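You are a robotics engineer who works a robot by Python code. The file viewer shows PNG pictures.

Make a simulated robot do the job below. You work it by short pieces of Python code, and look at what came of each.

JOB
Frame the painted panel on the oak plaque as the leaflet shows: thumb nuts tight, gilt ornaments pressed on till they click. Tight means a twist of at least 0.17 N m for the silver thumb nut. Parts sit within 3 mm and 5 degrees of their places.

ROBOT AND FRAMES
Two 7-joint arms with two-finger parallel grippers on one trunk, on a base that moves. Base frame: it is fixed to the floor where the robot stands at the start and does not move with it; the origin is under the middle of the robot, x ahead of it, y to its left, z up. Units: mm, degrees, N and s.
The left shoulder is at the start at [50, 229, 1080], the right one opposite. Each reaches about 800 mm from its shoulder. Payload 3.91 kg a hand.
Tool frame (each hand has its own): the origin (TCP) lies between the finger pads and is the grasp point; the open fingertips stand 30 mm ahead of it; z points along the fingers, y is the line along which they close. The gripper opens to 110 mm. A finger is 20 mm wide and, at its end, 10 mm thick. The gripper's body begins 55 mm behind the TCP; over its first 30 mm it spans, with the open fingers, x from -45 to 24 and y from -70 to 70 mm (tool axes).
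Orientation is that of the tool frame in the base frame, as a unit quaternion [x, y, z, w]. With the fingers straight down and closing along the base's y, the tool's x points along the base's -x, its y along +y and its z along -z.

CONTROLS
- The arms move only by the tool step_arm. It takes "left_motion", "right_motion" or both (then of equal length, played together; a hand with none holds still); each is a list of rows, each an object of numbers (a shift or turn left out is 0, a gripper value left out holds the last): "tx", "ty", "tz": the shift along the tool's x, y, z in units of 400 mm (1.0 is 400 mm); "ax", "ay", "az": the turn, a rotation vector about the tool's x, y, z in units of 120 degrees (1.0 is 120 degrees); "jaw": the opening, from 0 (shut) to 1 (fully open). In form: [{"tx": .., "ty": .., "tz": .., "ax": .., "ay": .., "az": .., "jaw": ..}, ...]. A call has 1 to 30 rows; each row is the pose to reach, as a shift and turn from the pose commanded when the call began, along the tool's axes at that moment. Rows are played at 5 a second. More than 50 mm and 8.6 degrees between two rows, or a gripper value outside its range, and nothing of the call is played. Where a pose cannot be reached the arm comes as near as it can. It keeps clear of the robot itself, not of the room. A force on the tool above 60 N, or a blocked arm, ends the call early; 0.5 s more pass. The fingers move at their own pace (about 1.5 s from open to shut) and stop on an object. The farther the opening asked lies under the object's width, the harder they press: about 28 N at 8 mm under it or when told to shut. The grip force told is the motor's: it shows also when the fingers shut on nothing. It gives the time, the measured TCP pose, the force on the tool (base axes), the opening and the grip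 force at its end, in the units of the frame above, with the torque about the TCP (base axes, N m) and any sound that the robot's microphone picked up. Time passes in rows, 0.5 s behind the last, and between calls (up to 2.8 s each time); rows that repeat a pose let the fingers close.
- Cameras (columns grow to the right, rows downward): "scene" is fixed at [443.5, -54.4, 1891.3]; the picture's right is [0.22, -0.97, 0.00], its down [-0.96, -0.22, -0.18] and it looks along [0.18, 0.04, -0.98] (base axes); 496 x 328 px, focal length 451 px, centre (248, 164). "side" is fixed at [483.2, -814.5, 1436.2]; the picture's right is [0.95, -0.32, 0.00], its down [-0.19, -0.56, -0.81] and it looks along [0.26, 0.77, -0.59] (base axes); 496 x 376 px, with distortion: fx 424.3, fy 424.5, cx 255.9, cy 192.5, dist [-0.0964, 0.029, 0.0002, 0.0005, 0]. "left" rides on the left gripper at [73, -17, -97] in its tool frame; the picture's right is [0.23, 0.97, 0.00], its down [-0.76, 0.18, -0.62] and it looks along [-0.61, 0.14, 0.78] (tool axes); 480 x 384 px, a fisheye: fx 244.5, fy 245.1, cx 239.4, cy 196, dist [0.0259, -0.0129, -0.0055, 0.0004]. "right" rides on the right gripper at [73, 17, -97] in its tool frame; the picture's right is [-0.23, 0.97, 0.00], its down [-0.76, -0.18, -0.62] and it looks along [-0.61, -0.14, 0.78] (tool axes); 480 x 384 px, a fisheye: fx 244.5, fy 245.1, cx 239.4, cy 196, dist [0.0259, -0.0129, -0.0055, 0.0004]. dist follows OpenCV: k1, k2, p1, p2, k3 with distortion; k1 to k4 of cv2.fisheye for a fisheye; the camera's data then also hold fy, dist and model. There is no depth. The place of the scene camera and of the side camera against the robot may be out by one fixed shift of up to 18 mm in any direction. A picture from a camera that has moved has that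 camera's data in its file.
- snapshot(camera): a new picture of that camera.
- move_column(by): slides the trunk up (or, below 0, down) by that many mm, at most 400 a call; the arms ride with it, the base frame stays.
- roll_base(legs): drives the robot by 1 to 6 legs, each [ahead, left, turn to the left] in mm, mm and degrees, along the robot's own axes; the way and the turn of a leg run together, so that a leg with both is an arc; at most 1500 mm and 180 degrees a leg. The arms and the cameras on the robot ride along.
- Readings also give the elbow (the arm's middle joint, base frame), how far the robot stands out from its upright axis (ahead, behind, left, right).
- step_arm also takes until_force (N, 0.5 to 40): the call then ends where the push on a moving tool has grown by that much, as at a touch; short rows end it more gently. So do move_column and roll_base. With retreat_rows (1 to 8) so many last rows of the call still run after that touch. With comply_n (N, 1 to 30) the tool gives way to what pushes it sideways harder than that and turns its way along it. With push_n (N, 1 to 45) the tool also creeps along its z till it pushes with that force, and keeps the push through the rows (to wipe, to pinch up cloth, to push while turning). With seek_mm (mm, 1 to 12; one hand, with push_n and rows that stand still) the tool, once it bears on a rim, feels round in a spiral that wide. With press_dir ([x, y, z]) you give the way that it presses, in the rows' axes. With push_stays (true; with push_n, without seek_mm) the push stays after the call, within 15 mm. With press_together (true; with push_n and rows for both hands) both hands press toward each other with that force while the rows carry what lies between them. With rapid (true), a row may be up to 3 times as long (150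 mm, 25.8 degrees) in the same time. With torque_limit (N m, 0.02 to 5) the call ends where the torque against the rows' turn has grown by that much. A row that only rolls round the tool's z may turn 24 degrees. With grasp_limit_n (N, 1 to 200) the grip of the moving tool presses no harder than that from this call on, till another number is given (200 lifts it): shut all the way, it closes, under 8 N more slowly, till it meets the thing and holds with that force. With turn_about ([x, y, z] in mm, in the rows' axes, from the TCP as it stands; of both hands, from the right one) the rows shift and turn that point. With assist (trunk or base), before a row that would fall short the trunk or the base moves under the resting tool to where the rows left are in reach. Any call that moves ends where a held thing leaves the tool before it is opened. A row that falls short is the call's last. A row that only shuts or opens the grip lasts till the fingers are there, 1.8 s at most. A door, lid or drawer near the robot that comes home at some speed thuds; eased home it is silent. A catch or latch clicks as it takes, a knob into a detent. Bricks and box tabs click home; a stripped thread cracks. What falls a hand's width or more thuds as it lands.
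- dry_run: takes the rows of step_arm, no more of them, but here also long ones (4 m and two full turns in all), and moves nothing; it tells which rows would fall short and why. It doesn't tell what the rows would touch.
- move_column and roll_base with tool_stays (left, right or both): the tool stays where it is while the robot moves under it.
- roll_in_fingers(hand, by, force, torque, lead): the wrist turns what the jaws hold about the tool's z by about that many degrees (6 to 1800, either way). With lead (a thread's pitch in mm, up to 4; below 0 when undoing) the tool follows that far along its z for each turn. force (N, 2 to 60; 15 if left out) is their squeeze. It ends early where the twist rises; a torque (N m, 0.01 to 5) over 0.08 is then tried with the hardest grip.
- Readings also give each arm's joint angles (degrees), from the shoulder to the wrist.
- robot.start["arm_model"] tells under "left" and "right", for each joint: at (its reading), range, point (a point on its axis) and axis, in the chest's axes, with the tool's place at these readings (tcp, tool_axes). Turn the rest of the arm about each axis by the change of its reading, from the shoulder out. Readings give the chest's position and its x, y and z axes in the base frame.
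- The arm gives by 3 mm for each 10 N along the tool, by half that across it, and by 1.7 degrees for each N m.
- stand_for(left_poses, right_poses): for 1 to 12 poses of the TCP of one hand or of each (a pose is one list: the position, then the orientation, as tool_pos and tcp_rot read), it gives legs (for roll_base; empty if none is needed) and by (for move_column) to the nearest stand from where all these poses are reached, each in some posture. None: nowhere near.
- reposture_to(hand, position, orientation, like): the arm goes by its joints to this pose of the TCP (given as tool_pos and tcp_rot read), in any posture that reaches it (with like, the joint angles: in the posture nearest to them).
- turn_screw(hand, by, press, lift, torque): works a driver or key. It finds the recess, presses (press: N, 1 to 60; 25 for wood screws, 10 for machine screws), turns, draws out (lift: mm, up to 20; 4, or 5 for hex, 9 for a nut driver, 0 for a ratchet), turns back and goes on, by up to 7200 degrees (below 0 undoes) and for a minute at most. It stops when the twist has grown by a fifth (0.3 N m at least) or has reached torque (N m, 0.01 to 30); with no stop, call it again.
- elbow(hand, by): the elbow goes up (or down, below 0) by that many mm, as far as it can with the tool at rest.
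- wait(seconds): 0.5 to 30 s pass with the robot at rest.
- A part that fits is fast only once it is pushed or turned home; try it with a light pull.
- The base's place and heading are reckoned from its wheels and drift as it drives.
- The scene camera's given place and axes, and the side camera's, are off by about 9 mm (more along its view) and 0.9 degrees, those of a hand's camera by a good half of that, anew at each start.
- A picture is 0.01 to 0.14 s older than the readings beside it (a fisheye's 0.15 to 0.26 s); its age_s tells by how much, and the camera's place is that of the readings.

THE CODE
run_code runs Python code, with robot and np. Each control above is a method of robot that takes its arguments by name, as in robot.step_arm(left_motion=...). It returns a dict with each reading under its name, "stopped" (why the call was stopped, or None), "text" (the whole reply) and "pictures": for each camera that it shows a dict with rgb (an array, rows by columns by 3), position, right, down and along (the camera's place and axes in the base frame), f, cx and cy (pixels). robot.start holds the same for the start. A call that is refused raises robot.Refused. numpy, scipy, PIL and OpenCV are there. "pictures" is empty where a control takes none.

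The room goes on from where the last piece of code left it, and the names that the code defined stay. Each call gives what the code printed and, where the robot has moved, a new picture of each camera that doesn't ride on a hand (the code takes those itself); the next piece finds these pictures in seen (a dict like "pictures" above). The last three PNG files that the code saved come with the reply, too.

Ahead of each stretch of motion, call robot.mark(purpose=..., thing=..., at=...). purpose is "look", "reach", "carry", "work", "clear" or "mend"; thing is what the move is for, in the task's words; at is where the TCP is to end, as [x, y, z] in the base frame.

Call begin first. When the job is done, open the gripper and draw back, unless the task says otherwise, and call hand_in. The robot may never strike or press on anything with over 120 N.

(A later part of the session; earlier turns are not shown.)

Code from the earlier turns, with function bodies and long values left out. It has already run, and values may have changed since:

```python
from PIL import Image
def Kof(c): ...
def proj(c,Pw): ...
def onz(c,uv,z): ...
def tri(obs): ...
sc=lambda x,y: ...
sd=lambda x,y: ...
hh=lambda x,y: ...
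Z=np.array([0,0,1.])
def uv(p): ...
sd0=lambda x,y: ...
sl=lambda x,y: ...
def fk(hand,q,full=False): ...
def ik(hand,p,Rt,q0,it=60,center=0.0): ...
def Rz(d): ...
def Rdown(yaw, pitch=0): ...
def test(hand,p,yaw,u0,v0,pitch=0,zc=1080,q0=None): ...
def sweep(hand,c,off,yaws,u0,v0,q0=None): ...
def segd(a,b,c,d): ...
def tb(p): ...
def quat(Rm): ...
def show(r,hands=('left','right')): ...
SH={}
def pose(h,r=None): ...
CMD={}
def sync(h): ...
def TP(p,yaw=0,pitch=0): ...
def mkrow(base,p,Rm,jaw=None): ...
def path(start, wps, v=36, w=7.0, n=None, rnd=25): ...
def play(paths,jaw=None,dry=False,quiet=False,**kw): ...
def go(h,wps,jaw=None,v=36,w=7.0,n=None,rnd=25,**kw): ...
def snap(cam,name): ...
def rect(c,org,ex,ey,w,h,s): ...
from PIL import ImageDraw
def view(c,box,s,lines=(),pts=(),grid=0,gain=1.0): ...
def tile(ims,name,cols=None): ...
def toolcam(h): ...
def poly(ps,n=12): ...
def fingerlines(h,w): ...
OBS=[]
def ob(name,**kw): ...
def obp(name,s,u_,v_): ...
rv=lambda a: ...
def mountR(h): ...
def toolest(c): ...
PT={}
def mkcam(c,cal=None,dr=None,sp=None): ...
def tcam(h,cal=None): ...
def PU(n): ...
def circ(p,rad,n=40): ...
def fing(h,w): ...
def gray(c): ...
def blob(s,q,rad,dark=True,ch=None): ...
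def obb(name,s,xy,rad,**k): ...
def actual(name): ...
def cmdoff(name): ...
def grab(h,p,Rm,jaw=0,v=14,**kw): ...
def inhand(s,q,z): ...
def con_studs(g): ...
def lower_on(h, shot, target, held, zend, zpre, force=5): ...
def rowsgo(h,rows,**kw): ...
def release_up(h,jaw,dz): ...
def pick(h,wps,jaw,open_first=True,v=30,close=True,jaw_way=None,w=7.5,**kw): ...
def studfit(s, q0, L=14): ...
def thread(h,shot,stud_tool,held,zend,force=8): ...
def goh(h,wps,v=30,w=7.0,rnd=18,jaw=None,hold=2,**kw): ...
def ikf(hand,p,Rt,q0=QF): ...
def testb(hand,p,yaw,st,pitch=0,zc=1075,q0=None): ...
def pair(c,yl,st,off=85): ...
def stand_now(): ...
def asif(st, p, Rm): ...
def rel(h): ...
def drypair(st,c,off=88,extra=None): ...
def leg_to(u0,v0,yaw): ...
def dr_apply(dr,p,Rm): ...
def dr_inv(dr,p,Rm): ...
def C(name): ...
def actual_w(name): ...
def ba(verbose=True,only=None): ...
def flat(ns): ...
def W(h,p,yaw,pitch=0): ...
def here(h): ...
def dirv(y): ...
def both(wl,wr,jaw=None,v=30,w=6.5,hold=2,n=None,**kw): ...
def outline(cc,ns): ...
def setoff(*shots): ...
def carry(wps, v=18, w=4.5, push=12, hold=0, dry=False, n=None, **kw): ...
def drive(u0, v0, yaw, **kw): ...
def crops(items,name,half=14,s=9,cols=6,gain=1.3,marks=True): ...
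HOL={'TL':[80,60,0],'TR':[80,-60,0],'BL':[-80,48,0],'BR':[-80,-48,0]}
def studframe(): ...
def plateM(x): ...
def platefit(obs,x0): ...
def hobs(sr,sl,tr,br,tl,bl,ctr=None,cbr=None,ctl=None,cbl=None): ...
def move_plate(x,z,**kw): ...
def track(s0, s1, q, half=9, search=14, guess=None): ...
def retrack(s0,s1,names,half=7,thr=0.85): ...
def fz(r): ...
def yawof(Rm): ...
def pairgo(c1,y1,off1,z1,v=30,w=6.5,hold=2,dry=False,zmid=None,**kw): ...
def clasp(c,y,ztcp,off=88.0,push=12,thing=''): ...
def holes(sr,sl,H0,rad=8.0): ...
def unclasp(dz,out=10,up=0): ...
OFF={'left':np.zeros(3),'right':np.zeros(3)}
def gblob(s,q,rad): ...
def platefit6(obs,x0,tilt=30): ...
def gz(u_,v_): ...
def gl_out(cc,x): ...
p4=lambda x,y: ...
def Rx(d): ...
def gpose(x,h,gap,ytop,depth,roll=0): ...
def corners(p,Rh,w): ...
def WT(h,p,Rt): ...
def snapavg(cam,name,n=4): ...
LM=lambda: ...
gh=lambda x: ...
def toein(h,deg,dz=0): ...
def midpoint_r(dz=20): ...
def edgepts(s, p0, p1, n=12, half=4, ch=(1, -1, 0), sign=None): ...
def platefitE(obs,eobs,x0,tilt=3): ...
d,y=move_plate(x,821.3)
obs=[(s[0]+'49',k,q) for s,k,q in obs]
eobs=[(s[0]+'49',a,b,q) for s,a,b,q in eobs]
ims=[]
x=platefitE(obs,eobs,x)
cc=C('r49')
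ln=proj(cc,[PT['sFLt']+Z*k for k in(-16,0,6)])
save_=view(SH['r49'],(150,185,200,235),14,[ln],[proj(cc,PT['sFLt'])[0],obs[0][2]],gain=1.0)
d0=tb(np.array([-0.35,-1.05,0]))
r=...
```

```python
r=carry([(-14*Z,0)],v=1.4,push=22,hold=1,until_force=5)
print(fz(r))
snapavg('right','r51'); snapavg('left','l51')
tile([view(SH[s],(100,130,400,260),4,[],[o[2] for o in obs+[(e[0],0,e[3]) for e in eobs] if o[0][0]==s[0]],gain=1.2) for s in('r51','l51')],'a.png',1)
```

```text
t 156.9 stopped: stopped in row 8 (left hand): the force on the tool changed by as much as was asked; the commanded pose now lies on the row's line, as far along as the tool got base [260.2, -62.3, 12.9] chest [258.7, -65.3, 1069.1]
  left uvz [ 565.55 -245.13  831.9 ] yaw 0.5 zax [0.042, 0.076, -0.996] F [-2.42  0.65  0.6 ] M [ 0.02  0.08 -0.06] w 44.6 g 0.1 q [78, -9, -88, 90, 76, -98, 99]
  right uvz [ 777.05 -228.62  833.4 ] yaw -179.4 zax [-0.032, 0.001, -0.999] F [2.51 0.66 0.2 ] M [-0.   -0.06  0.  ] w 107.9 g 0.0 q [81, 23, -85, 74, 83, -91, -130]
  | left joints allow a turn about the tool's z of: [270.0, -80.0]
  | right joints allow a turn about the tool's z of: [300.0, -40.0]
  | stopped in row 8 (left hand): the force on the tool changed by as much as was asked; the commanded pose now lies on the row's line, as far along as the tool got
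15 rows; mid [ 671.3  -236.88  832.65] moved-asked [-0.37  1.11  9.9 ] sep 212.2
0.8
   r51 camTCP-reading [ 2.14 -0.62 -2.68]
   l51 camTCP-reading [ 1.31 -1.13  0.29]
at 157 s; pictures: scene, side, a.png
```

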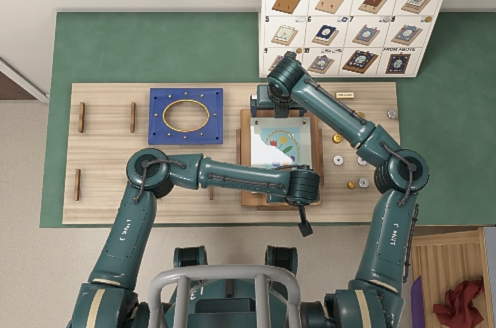

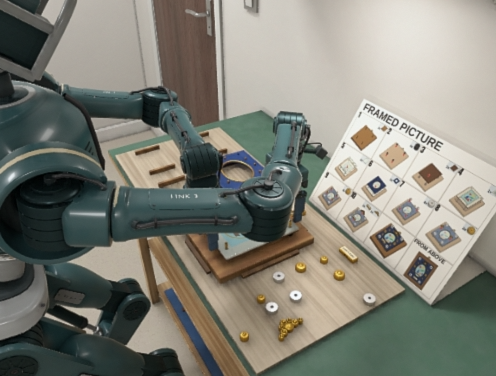

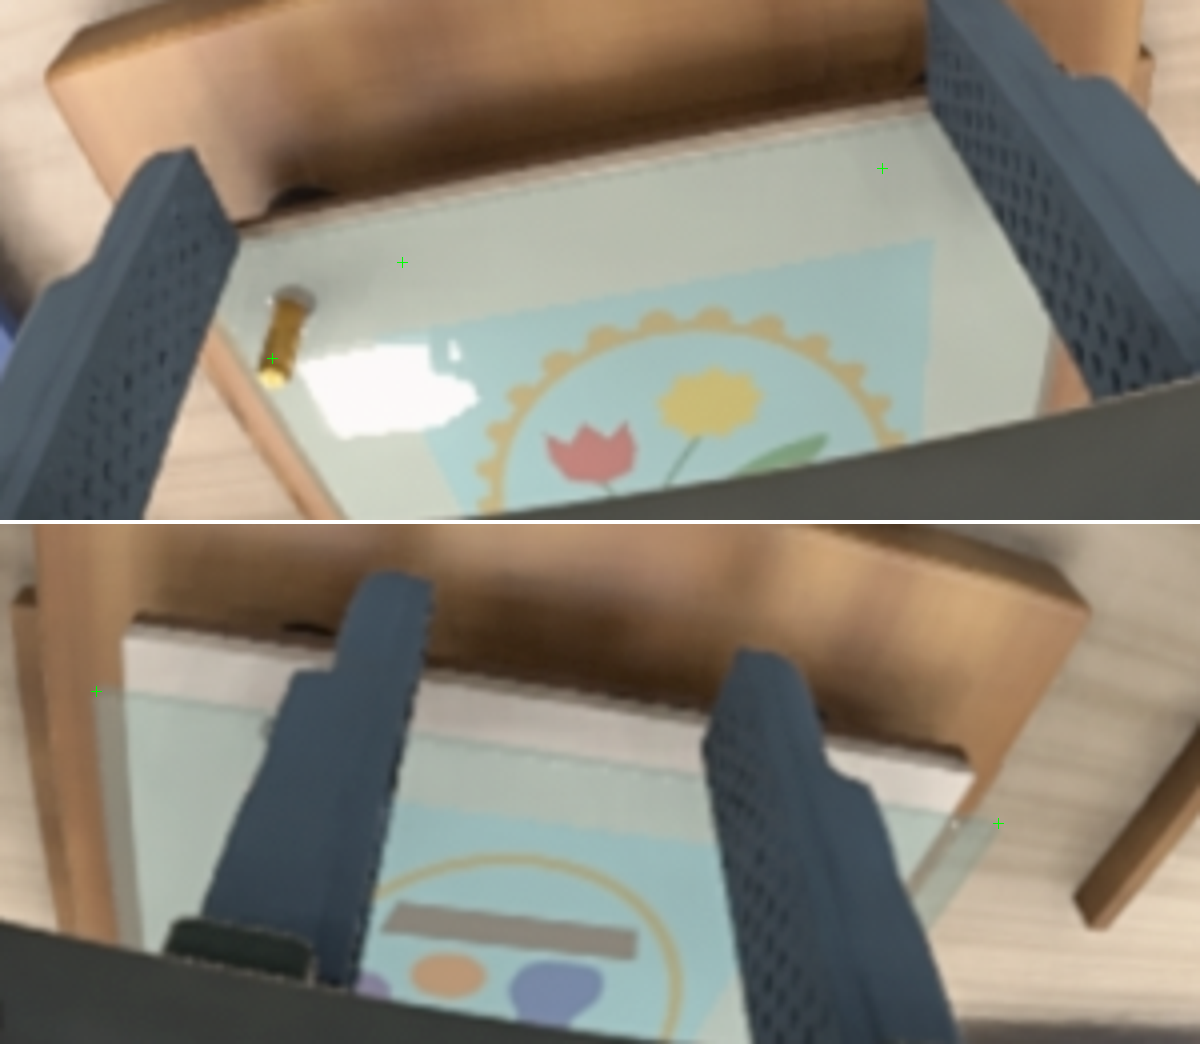

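```python
for h in('left','right'): CMD[h]=(pose(h)[0],pose(h)[1])
robot.mark(purpose='clear',thing='glass pane',at=(pose('right')[0]+[10,2,38]).tolist())
r=unclasp(38,out=9)
snapavg('right','r52'); snapavg('left','l52')
tile([view(SH[s],(0,40,480,300),2.5,gain=1.2) for s in('r52','l52')],'a.png',1)
```

```text
t 159.2 stopped: None base [260.2, -62.3, 12.9] chest [260.2, -65.5, 1068.4]
  left uvz [ 555.84 -245.91  870.2 ] yaw 0.5 zax [0.046, 0.077, -0.996] F [-0.37  0.19  0.  ] M [0.01 0.01 0.01] w 44.6 g 0.1 q [85, -10, -87, 93, 83, -99, 102]
  right uvz [ 788.4  -229.65  870.1 ] yaw -179.4 zax [-0.038, 0.002, -0.999] F [0.45 0.62 0.2 ] M [0.   0.02 0.01] w 107.9 g 0.1 q [85, 21, -83, 71, 85, -95, -131]
  | left joints allow a turn about the tool's z of: [270.0, -70.0]
  | right joints allow a turn about the tool's z of: [300.0, -40.0]
  meas-cmd left [ 1.28 -0.68  0.3 ] [ 0.14 -0.21 -0.01]
  meas-cmd right [ 0.36 -1.14 -1.3 ] [-0.04  0.34 -0.  ]
   r52 camTCP-reading [ 0.95  0.3  -0.02]
   l52 camTCP-reading [-0.06  1.65 -0.55]
at 159 s; pictures: scene, side, a.png
```

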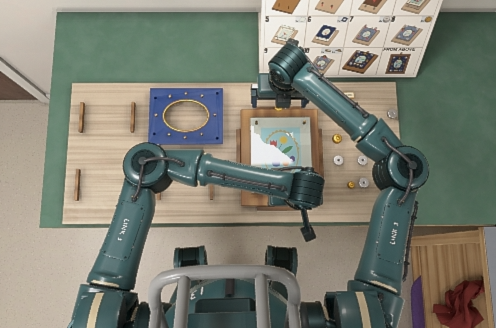

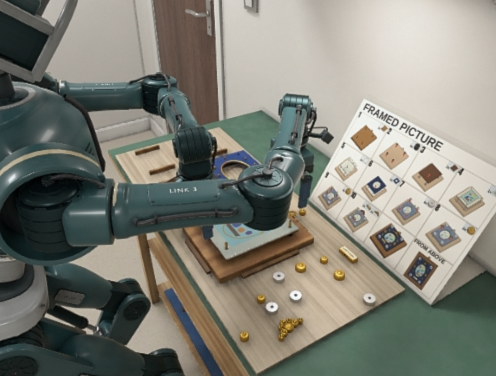

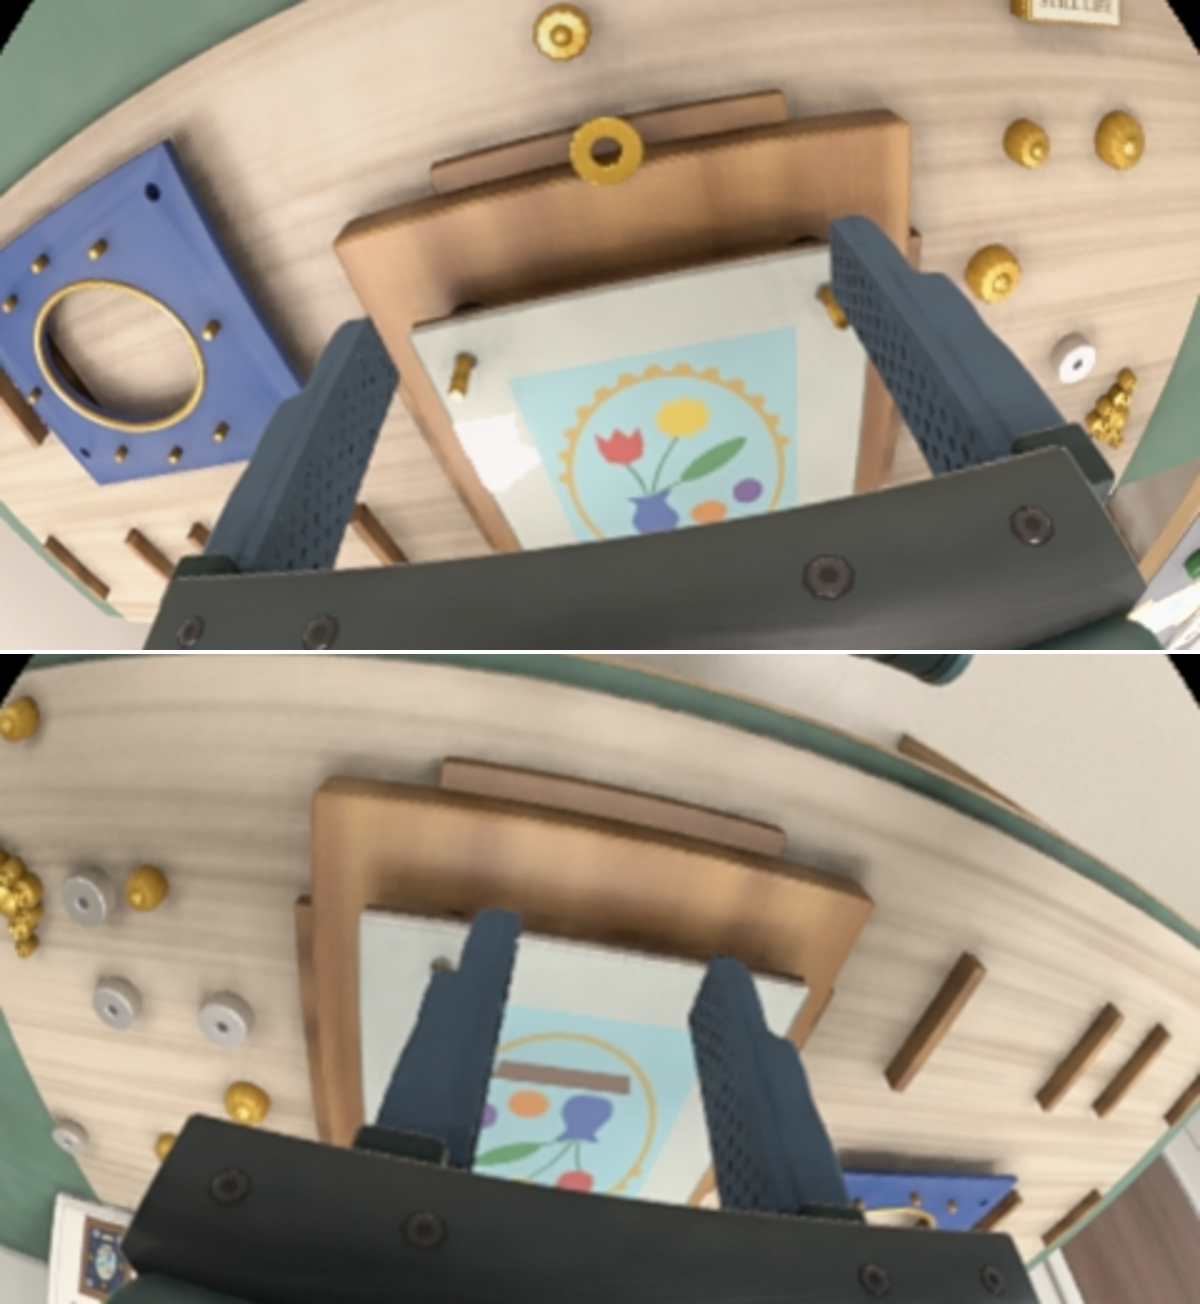

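```python
import collections
d=collections.defaultdict(list)
for n,s,q in OBS:
    if n.startswith('f'): d[s].append(n)
for s in d: print(s,d[s], uv(C(s)['position']))
for n in PT:
    if n.startswith('f'): print(n,PU(n))
```

```text
l2 ['fNR', 'fFR', 'fNL', 'fFL', 'fcNL', 'fcFL', 'fcNR', 'fcFR'] [ 578.73  -32.31 1115.53]
le0 ['fNR', 'fNL', 'fcNL'] [ 335.91   38.54 1114.59]
r1 ['fNR'] [ 353.56 -308.25 1031.91]
sc0 ['fNR', 'fFR', 'fNL', 'fFL', 'fcNR', 'fcFR'] [ 428.98 -144.2  1885.18]
si0 ['fNR', 'fFR', 'fNL', 'fFL'] [ 302.5  -894.35 1443.76]
r2 ['fFR'] [ 673.72 -365.09 1032.78]
r9 ['fNR', 'fcNR'] [ 726.48 -246.8   961.93]
r17 ['fFR', 'fcFR'] [ 569.02 -260.89  945.08]
l21 ['fNL', 'fNR', 'fFR', 'fcNL', 'fcFL'] [607.19 182.66 974.  ]
r21 ['fcFL', 'fFL', 'fNR'] [936.67 185.47 939.16]
l22 ['fNL'] [609.03 188.11 910.18]
r22 ['fFL', 'fcFL'] [929.37 199.44 906.15]
l26 ['fNR', 'fNL', 'fFL', 'fcNR', 'fcFR'] [617.92 -37.35 959.8 ]
l23 ['fNL'] [614.32 184.57 888.55]
r23 ['fFL'] [924.73 192.43 885.78]
l27 ['fNR', 'fFR', 'fcNR', 'fcFR'] [645.42 -78.36 943.56]
l28 ['fNR', 'fFR'] [648.32 -79.17 933.67]
r31 ['fNL', 'fcNL'] [760.01 189.14 909.93]
l34 ['fNR', 'fFR', 'fNL', 'fcNR', 'fcFR'] [596.9  -35.94 956.2 ]
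l35 ['fNR', 'fFR'] [648.86 -78.87 942.63]
l30 ['fNR', 'fFR'] [647.65 -70.44 964.55]
l37 ['fNR', 'fFR'] [647.94 -69.66 962.59]
r38 ['fFR', 'fcFR'] [ 590.93 -172.95  910.65]
l38 ['fFL', 'fcFL'] [584.65 188.03 913.31]
r41 ['fNR', 'fFR'] [ 795.06 -239.27  936.18]
r42 ['fFR', 'fNR'] [ 768.56 -205.71  949.21]
l42 ['fNL', 'fcNL'] [480.47   2.44 892.55]
r43 ['fFR'] [ 766.13 -213.3   927.08]
l43 ['fNL', 'fcNL'] [476.68  -4.43 876.07]
r48 ['fFR'] [ 850.15 -240.47  933.39]
r49 ['fFR'] [ 849.6  -242.45  929.64]
fFL [821.23  84.36 776.68]
fFR [835.39 -74.98 776.69]
fNL [725.63  82.82 776.6 ]
fNR [716.08 -76.41 776.67]
fcFL [847.9   99.96 776.35]
fcFR [849.61 -89.06 776.62]
fcNL [698.67  97.15 776.38]
fcNR [701.34 -90.78 776.5 ]
at 159 s; pictures: none, as the robot has not moved
```

```python
def topview(s,z,u0,u1,v0,v1,sc=4,grid=10):
    im=Image.fromarray(rect(C(s),tb([u1,v1,z]),tb([0,-1,0]),tb([-1,0,0]),v1-v0,u1-u0,sc)); d=ImageDraw.Draw(im)
    for u_ in range(-(-int(u0)//grid)*grid,int(u1),grid):
        Y=(u1-u_)*sc
        if u_%(2*grid)==0: d.text((1,Y-5),str(u_),fill='red')
        for v_ in range(-(-int(v0)//grid)*grid,int(v1),grid):
            X=(v1-v_)*sc; d.point([(X,Y),(X+1,Y),(X-1,Y),(X,Y+1),(X,Y-1)],fill='cyan')
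    for v_ in range(-(-int(v0)//grid)*grid,int(v1),grid):
        if v_%(2*grid)==0: d.text(((v1-v_)*sc-8,1),str(v_),fill='red')
    d.text((30,14),s+' z=%g'%z,fill='yellow')
    return im
tile([topview(s,776.6,690,860,-100,110,3.5) for s in('l26','l34','r52','l2')],'a.png',2)
```

```text
at 159 s; pictures: a.png
```

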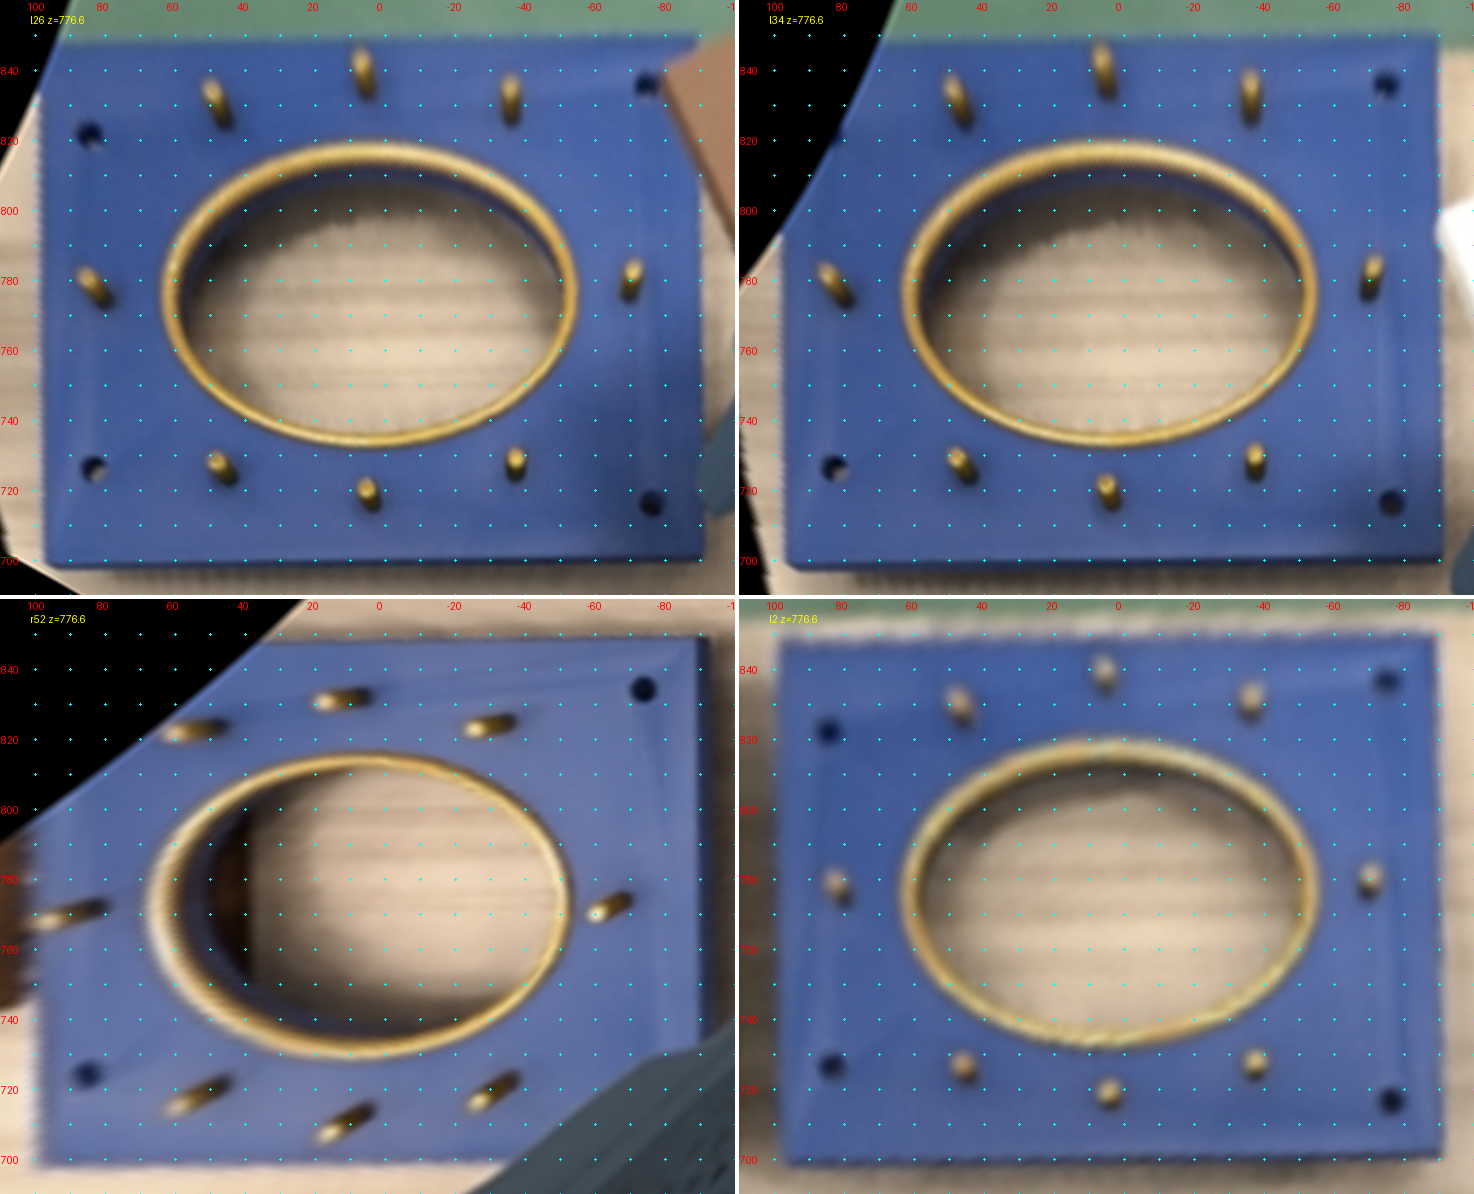

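```python
OFF['left']=np.zeros(3); OFF['right']=np.zeros(3)
wl=[W('left',[740,-75,872],-58),W('left',[831.2,4.5,835],-89.4)]
wr=[W('right',[792,-315,895],165)]
both(wl,wr,v=30,w=6.5,dry=True)
```

```text
every row is in reach
at 159 s; pictures: scene, side
```

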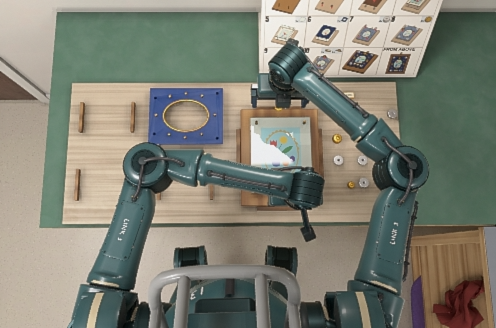

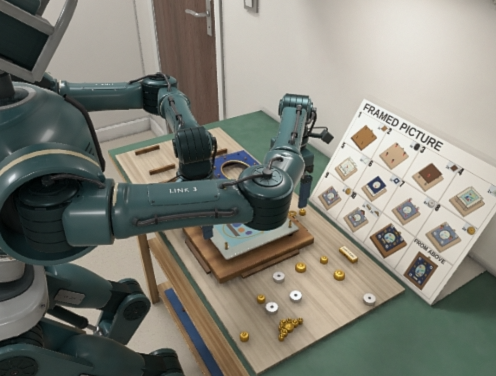

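```python
robot.mark(purpose='reach',thing='blue frame',at=W('left',[831.2,4.5,799],-89.4)[0].tolist())
r=both(wl,wr,jaw={'left':56/110},v=30,w=6.5)
snapavg('left','l53'); snapavg('right','r53')
ims=[]
for s in('l53','r53'):
    cc=C(s); ims.append(view(SH[s],(0,0,480,300),3,[],[proj(cc,PT[n])[0] for n in PT if n[0]=='f' or n in('sFLt','sFRt','ring','cFl','cFr','nA','nB','nC','nD')],gain=1.2))
tile(ims,'a.png',1)
```

```text
t 163.4 stopped: None base [260.2, -62.3, 12.9] chest [260.0, -64.8, 1069.6]
  left uvz [834.14   5.14 836.7 ] yaw -89.6 zax [0.002, 0.001, -1.0] F [ 0.85  0.12 -0.2 ] M [-0.01  0.    0.01] w 0.0 g 22.4 q [84, 17, -86, 56, 84, -88, -50]
  right uvz [ 793.47 -316.79  895.8 ] yaw 164.7 zax [-0.012, 0.003, -1.0] F [ 0.36 -0.7   0.  ] M [-0.02 -0.02  0.  ] w 107.9 g 0.1 q [86, 33, -81, 75, 86, -96, -123]
  | left joints allow a turn about the tool's z of: [120.0, -220.0]
  | right joints allow a turn about the tool's z of: [290.0, -50.0]
  meas-cmd left [-0.27  1.85  1.7 ] [ 0.09 -0.07  0.07]
  meas-cmd right [-0.07 -0.79  0.8 ] [ 0.02  0.69 -0.04]
   l53 camTCP-reading [ 2.07 -0.78  1.24]
   r53 camTCP-reading [-0.38  2.41 -1.22]
at 163 s; pictures: scene, side, a.png
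```

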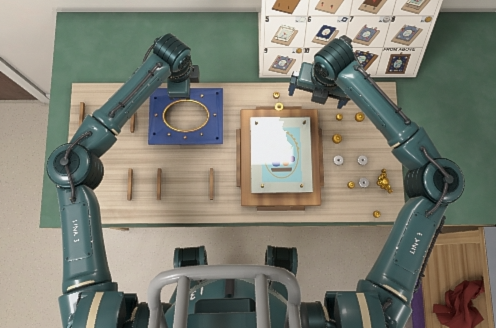

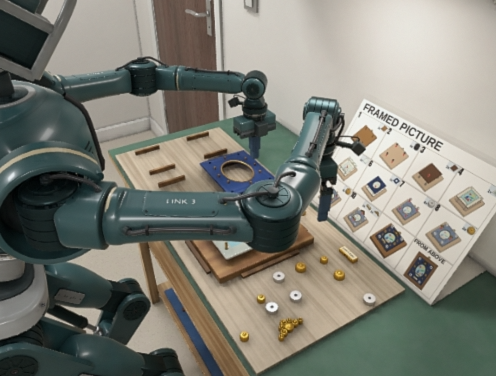

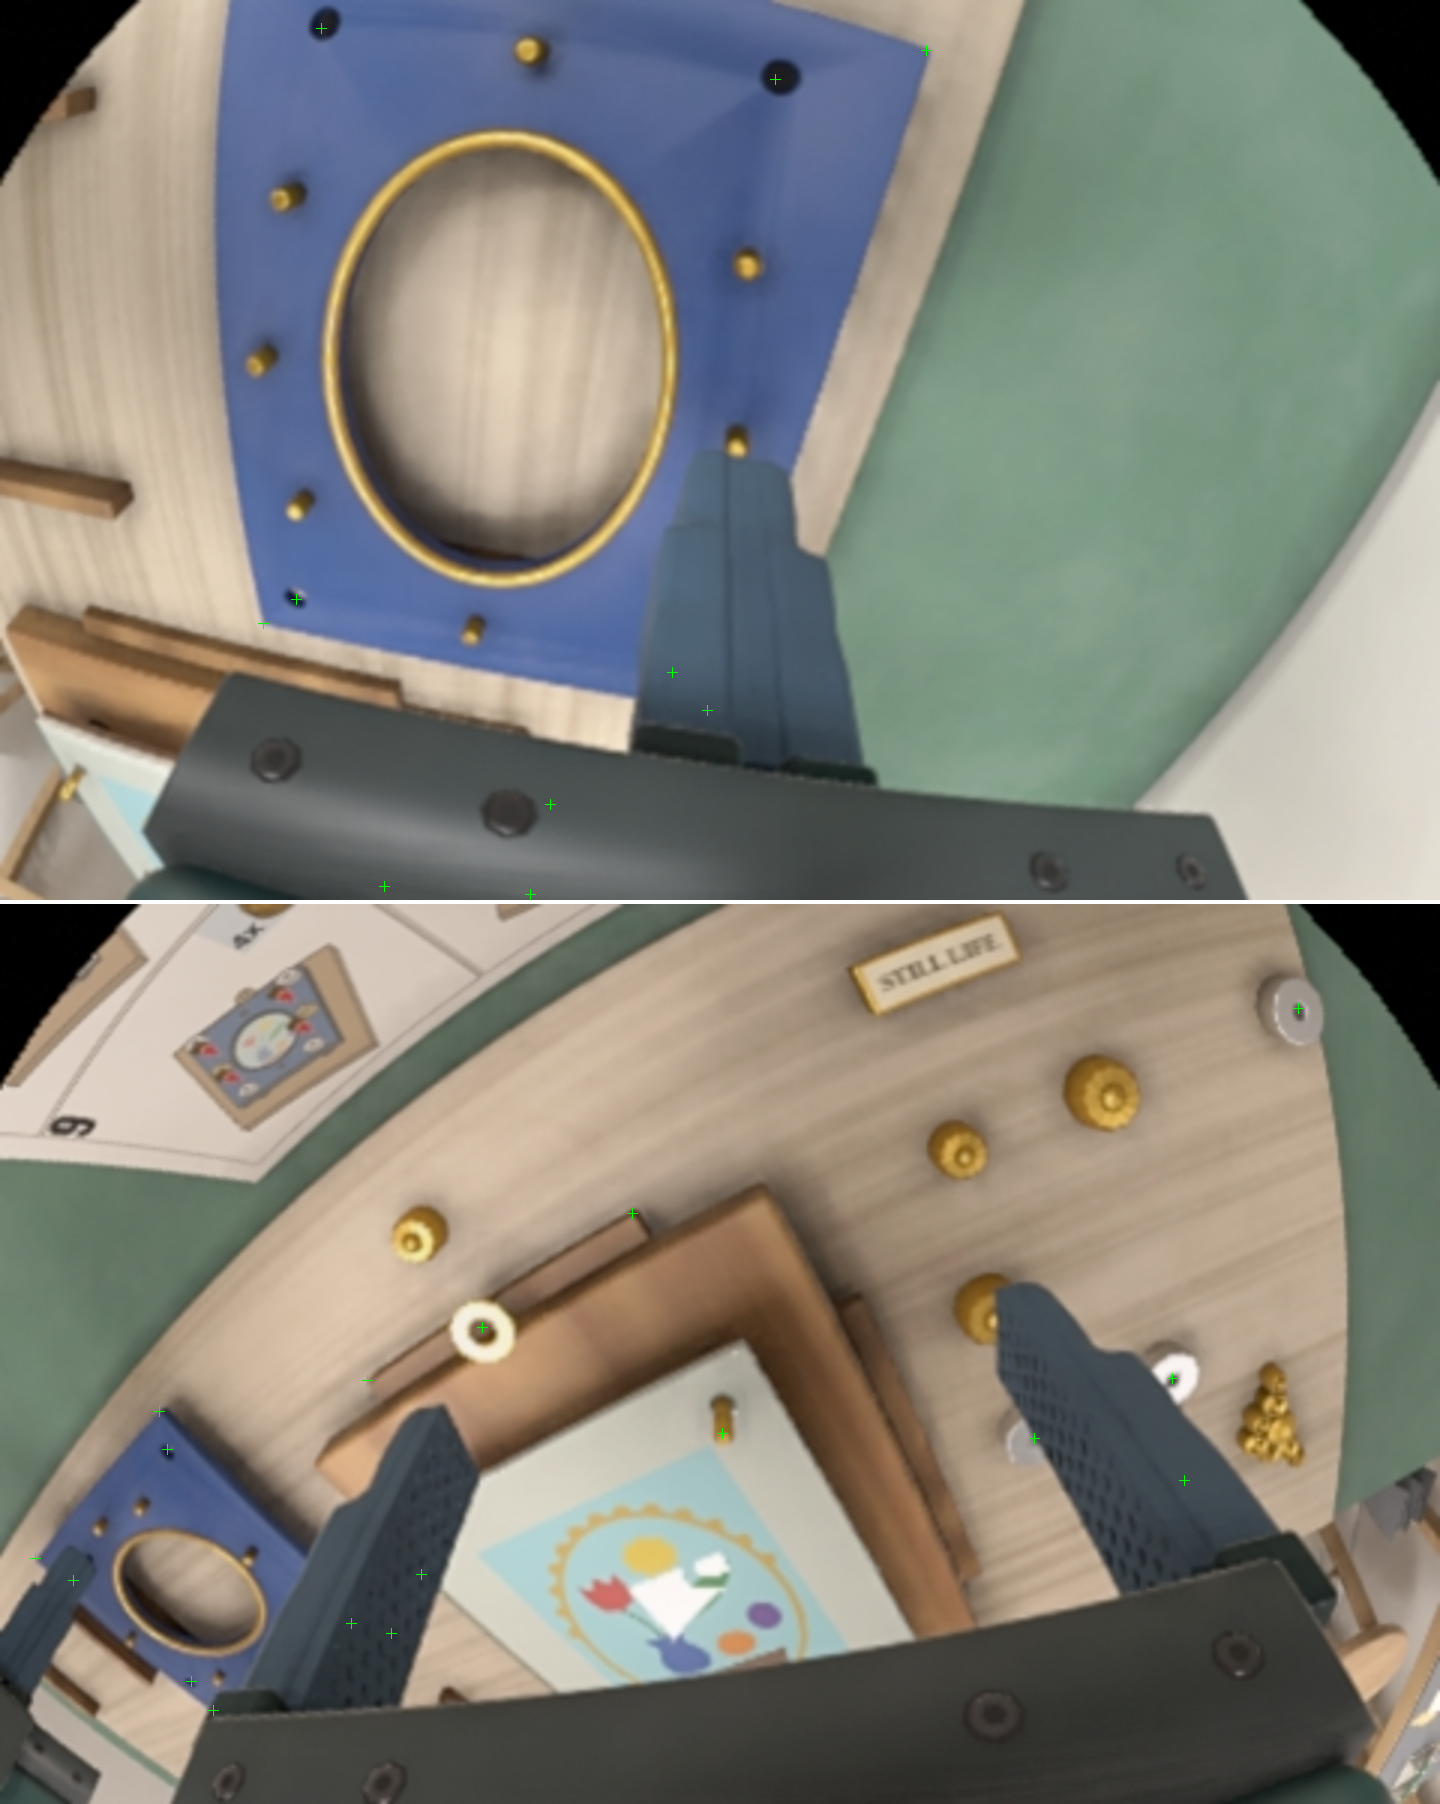

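```python
obb('fNL','l53',(324,23),7); obb('fFL','l53',(780,77),9); ob('fNR',l53=(296,599)); ob('fcFL',l53=(928,49)); ob('fcNR',l53=(264,623)); ob('sNLt',l53=(66,795))
ob('ring',r53=(483,1331-904)); ob('cFl',r53=(369,1382-904)); ob('cFr',r53=(634,1215-904)); ob('sFRt',r53=(724,1438-904)); ob('fFR',r53=(168,1451-904)); ob('nC',r53=(1176,1380-904)); ob('nA',r53=(1300,1012-904))
sg=ba(only=['l53','r53']); setoff('l53','r53')
t=tcam('left')
for dv in(0,2,4):
    print(dv,proj(t,np.array([[80-dv,-56.5+48,22.5],[80-dv,-56.5-48,22.5],[-80-dv,-56.5-60,22.5],[-80-dv,-56.5+60,22.5],[94-dv,18,22.5]])).round(1).tolist())
```

```text
fNL l53 [325.17  23.66] (324, 23)
fFL l53 [780.54  77.09] (780, 77)
left [ 1.38 -2.18  2.51  0.17  0.08  0.38] +- [0.28 0.26 0.33 0.09 0.07 0.06]
right [-3.07 -1.71  6.53  0.46 -0.41 -0.2 ] +- [0.25 0.23 0.3  0.08 0.07 0.06]
drift {0: array([-1.82,  2.69,  0.22]), 2: array([-2.09, -5.7 , -0.53]), 3: array([-1.66, -0.81,  0.16]), 4: array([-2.16, -4.76, -0.3 ]), 5: array([-1.85, -0.72,  0.32])}
l2 rms 0.35 [-0.49  0.8   0.81 -0.04  0.05 -0.05] [('fcFL', [1.3, -0.3])]
l26 rms 0.51 [ 0.37 -0.16  0.48 -0.03  0.06 -0.05] [('cLn', [-1.5, -0.1])]
l53 rms 0.24 [-0.19 -0.57 -0.11  0.01  0.01  0.05] []
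le0 rms 0.41 [ 0.03 -0.1   0.16 -0.03 -0.02 -0.08] [('bcNR', [0.6, -1.3])]
r53 rms 0.24 [ 0.54  0.17 -0.58  0.04 -0.03 -0.01] []
left OFF [-0.47 -0.9  -2.25] true [831.63   5.38 837.25] yaw -89.26 zax [0.002, 0.001, -1.0]
right OFF [-0.36 -0.42  0.45] true [ 792.41 -314.61  894.55] yaw 165.03 zax [-0.01, 0.004, -1.0]
0 [[267.5, 23.2], [74.4, 6.1], [80.7, 227.9], [222.9, 257.2], [331.5, 14.4]]
2 [[266.3, 27.3], [74.0, 9.8], [81.2, 229.5], [222.4, 258.6], [330.3, 18.2]]
4 [[265.2, 31.4], [73.5, 13.4], [81.7, 231.2], [222.0, 260.1], [329.1, 22.0]]
at 163 s; pictures: none, as the robot has not moved
```

```python
p1,R1=W('left',[831.2,6.0,799.1],-89.4); p0,R0=CMD['left']
fr=[0.03,0.07,0.12,0.18,0.27,0.42,0.6,0.78,0.92,1,1]
rows=[(p0+(p1-p0)*f,R1,56) for f in fr]
r=rowsgo('left',rows,until_force=6)
snapavg('left','l54')
cc=C('l54'); view(SH['l54'],(0,0,480,300),3,[],[proj(cc,PT[n])[0] for n in PT if n[0]=='f'],gain=1.2).save('a.png')
```

```text
t 166.0 stopped: None base [260.2, -62.3, 12.9] chest [260.5, -66.7, 1069.5]
  left uvz [833.75   4.31 798.6 ] yaw -89.6 zax [0.003, 0.003, -1.0] F [0.34 0.13 0.4 ] M [ 0.01 -0.02 -0.06] w 56.2 g 0.0 q [81, 16, -89, 54, 83, -84, -51]
  | left joints allow a turn about the tool's z of: [120.0, -220.0]
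  meas-cmd [-0.24  0.4   1.75]
   l54 camTCP-reading [ 1.3  -1.58  0.07]
at 166 s; pictures: scene, side, a.png
```

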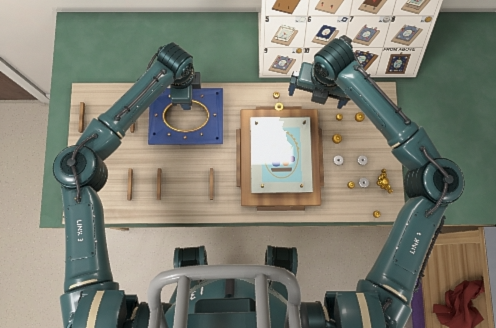

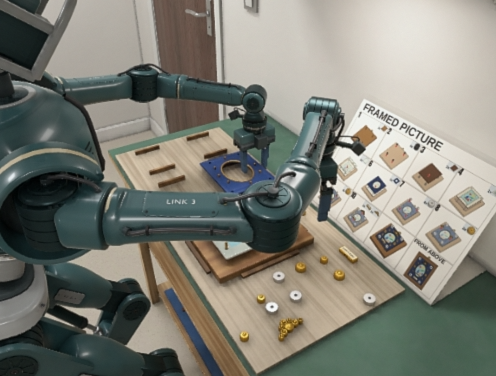

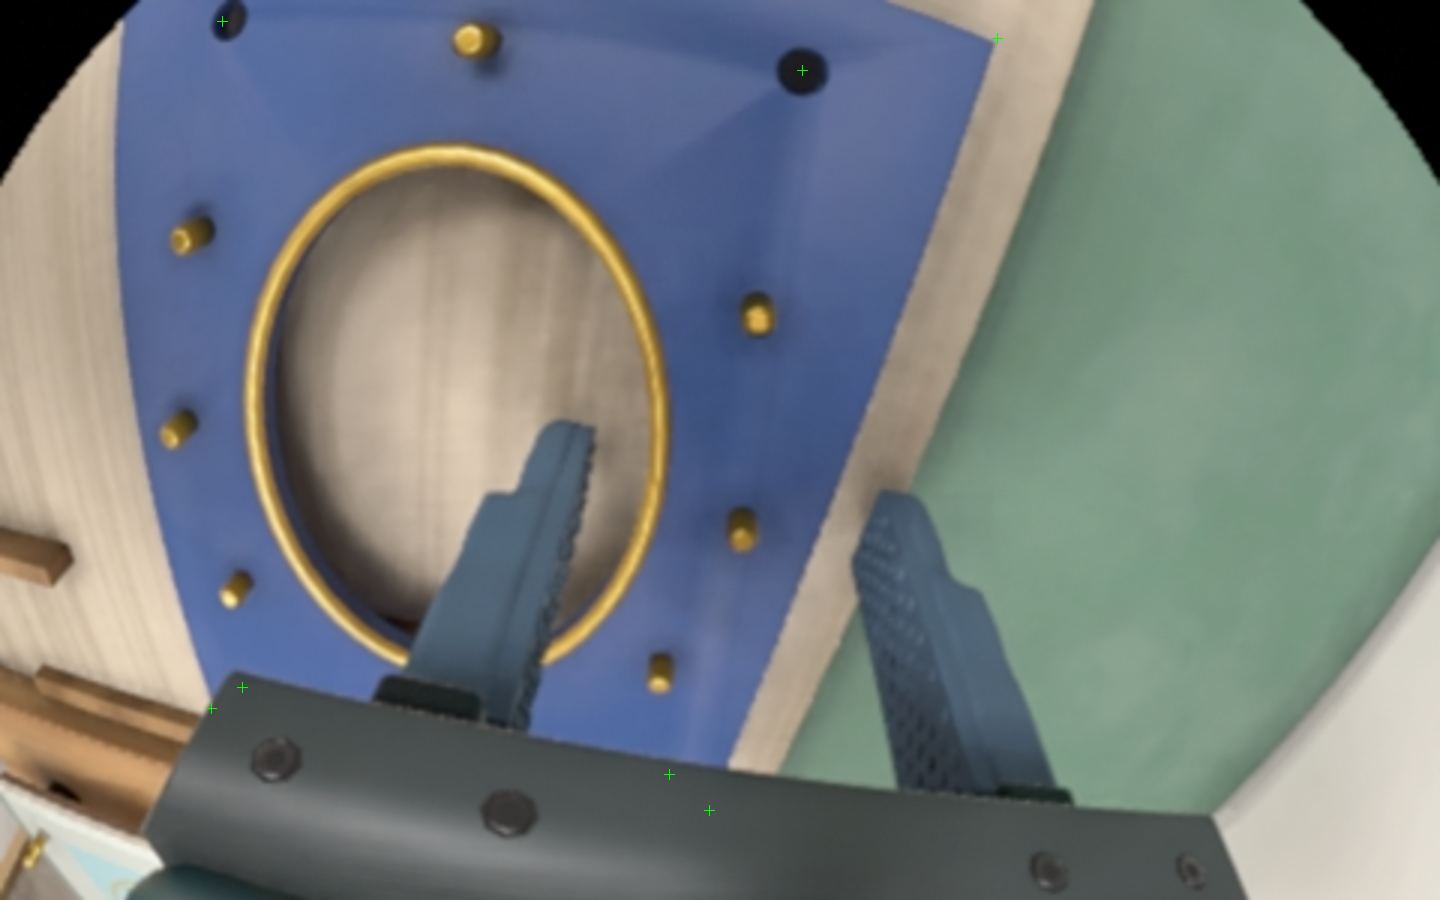

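```python
obb('fNL','l54',(229,19),7); obb('fFL','l54',(802,71),11); ob('fcFL',l54=(995,42)); ob('sNLt',l54=(28,863))
sg=ba(only=['l54']); setoff('l54')
r=rowsgo('left',[(CMD['left'][0],CMD['left'][1],0)]*2,grasp_limit_n=200)
snapavg('left','l55')
cc=C('l55'); view(SH['l55'],(0,0,480,300),3,[],[proj(cc,PT[n])[0] for n in PT if n[0]=='f'],gain=1.2).save('a.png')
```

```text
code15:11: RuntimeWarning: invalid value encountered in divide
  q=q+np.array([(wt*xs).sum(),(wt*ys).sum()])/wt.sum()
fNL l54 [nan nan] (229, 19)
fFL l54 [801.94  71.73] (802, 71)
Traceback (most recent call last):
  File "code91", line 2, in <module>
    sg=ba(only=['l54']); setoff('l54')
  File "code38", line 36, in ba
    y=x[idx]; Pn=np.array([x[ix[('p',n)]] for n in by[s][0]]); cc=mk(y); f0=proj(cc,Pn); e=(f0-by[s][1]); dd[s]=e
                                                                            ~~~~^^^^^^^
  File "code3", line 24, in proj
    return projc(c,(Pw-np.array(c['position']))@camR(c).T)
                                                ~~~~^^^
  File "code3", line 7, in camR
    U,_,Vt=np.linalg.svd(M); return U@Vt
           ~~~~~~~~~~~~~^^^
numpy.linalg.LinAlgError: SVD did not converge
at 166 s; pictures: none, as the robot has not moved
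```

```python
OBS[:]=[o for o in OBS if np.isfinite(o[2]).all()]
ob('fNL',l54=(229,19))
sg=ba(only=['l54']); setoff('l54')
r=rowsgo('left',[(CMD['left'][0],CMD['left'][1],0)]*2,grasp_limit_n=200)
snapavg('left','l55')
cc=C('l55'); view(SH['l55'],(0,0,480,300),3,[],[proj(cc,PT[n])[0] for n in PT if n[0]=='f'],gain=1.2).save('a.png')
```

```text
left [ 1.37 -2.15  2.44  0.15  0.09  0.4 ] +- [0.28 0.26 0.33 0.09 0.07 0.06]
right [-3.07 -1.72  6.54  0.46 -0.42 -0.2 ] +- [0.25 0.23 0.3  0.08 0.07 0.06]
drift {0: array([-1.81,  2.71,  0.22]), 2: array([-2.25, -5.61, -0.55]), 3: array([-1.65, -0.8 ,  0.15]), 4: array([-2.17, -4.67, -0.31]), 5: array([-1.83, -0.73,  0.32])}
l26 rms 0.5 [ 0.37 -0.15  0.43 -0.04  0.06 -0.06] [('cLn', [-1.5, -0.1])]
l54 rms 0.21 [ 0.03  0.07  0.96 -0.01  0.06  0.13] []
le0 rms 0.41 [ 0.03 -0.08  0.18 -0.02 -0.02 -0.09] [('bcNR', [0.6, -1.3])]
left OFF [-0.44  0.41 -2.79] true [831.16   4.72 799.65] yaw -89.16 zax [0.002, 0.002, -1.0]
t 167.0 stopped: None base [260.2, -62.3, 12.9] chest [260.6, -66.8, 1069.5]
  left uvz [833.79   4.5  798.6 ] yaw -89.6 zax [0.003, 0.003, -1.0] F [0.04 0.2  0.  ] M [-0.02  0.02  0.  ] w 36.1 g 27.8 q [81, 16, -88, 54, 83, -84, -51]
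  | left joints allow a turn about the tool's z of: [120.0, -220.0]
  meas-cmd [-0.19  0.59  1.75]
   l55 camTCP-reading [ 1.3  -1.58 -0.03]
at 167 s; pictures: scene, side, a.png
```

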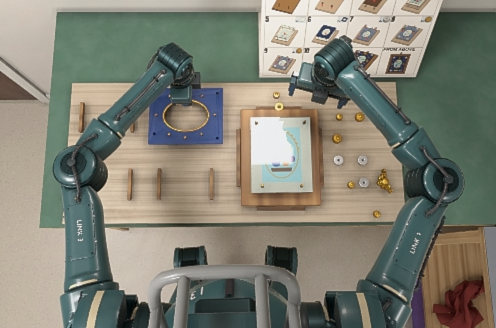

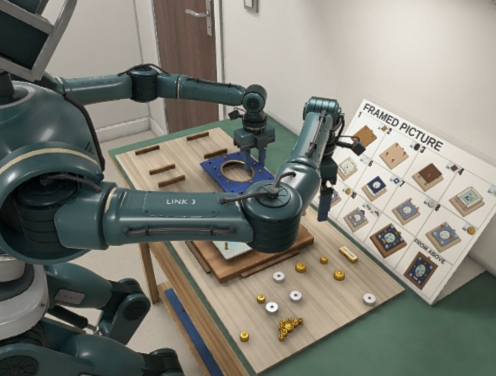

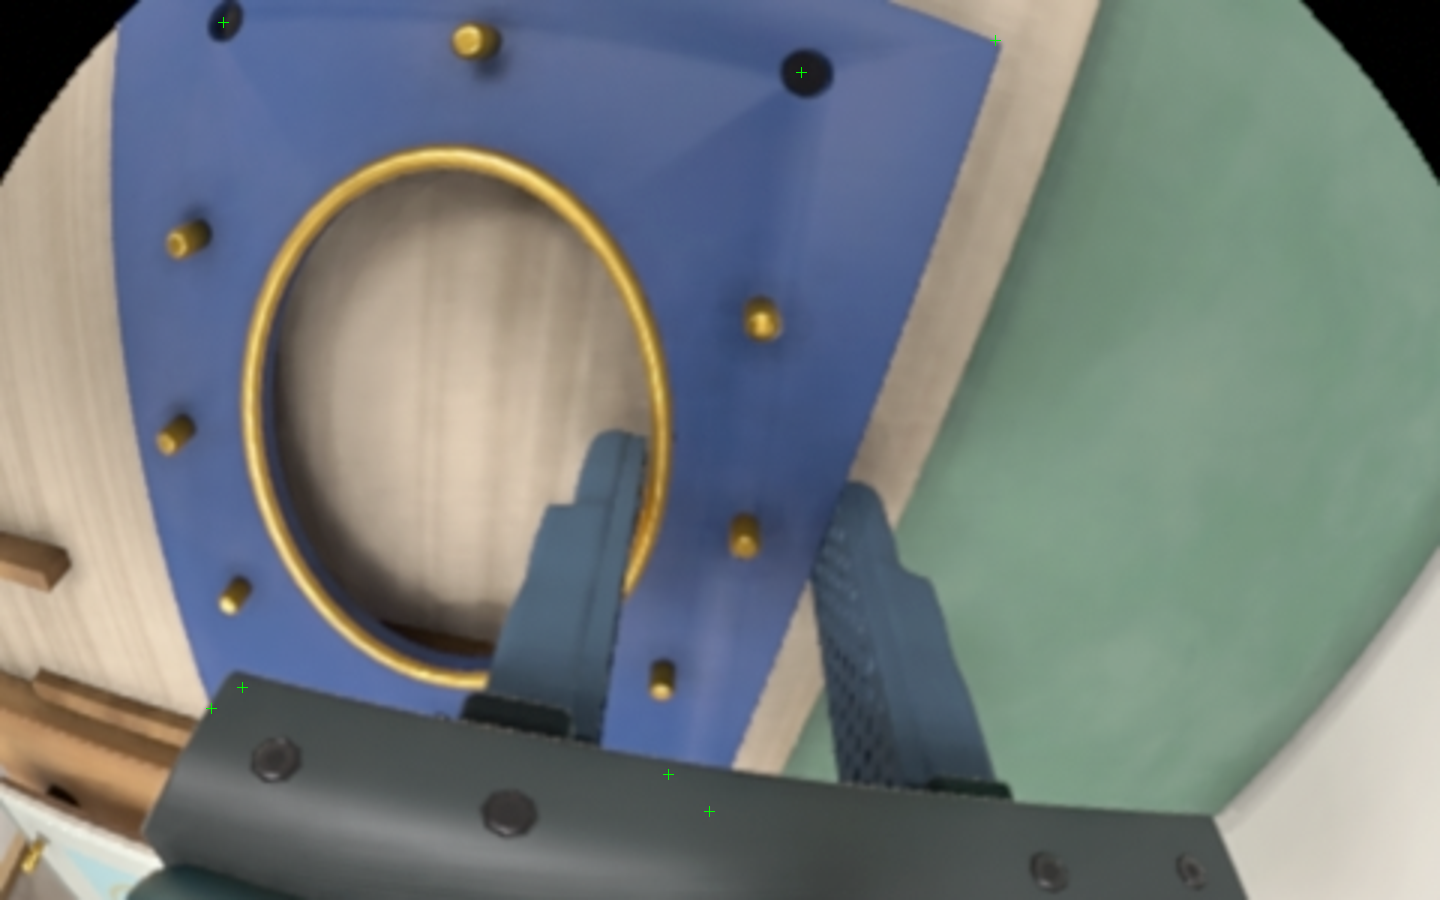

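```python
robot.mark(purpose='carry',thing='blue frame',at=W('left',[670,-179.3,826],0.8)[0].tolist())
p0,R0=CMD['left']
r=goh('left',[(p0+Z*56,R0)],v=12,hold=1)
snapavg('left','l56')
for q in [(806,73),(475,42),(762,320),(744,537),(662,682),(183,242),(172,437),(232,598)]:
    print(q,track('l55','l56',hh(*q),7,6)[0]-hh(*q))
view(SH['l56'],(0,0,480,300),3,gain=1.2).save('a.png')
```

```text
t 169.0 stopped: None base [260.2, -62.3, 12.9] chest [260.6, -66.7, 1069.5]
  left uvz [833.86   4.8  855.4 ] yaw -89.6 zax [0.006, 0.002, -1.0] F [-0.09  0.53 -1.  ] M [ 0.01 -0.05 -0.01] w 36.1 g 28.2 q [85, 17, -86, 57, 85, -90, -50]
  | left joints allow a turn about the tool's z of: [120.0, -220.0]
  meas-cmd [-0.13  0.88  2.55]
   l56 camTCP-reading [ 0.67 -1.51  0.44]
(806, 73) [ 4. -4.]
(475, 42) [-0.01 -0.02]
(762, 320) [-0.13  0.04]
(744, 537) [0.24 0.19]
(662, 682) [0.05 0.01]
(183, 242) [-0.23  0.11]
(172, 437) [-0.02  0.04]
(232, 598) [ 0.02 -0.  ]
at 169 s; pictures: scene, side, a.png
```

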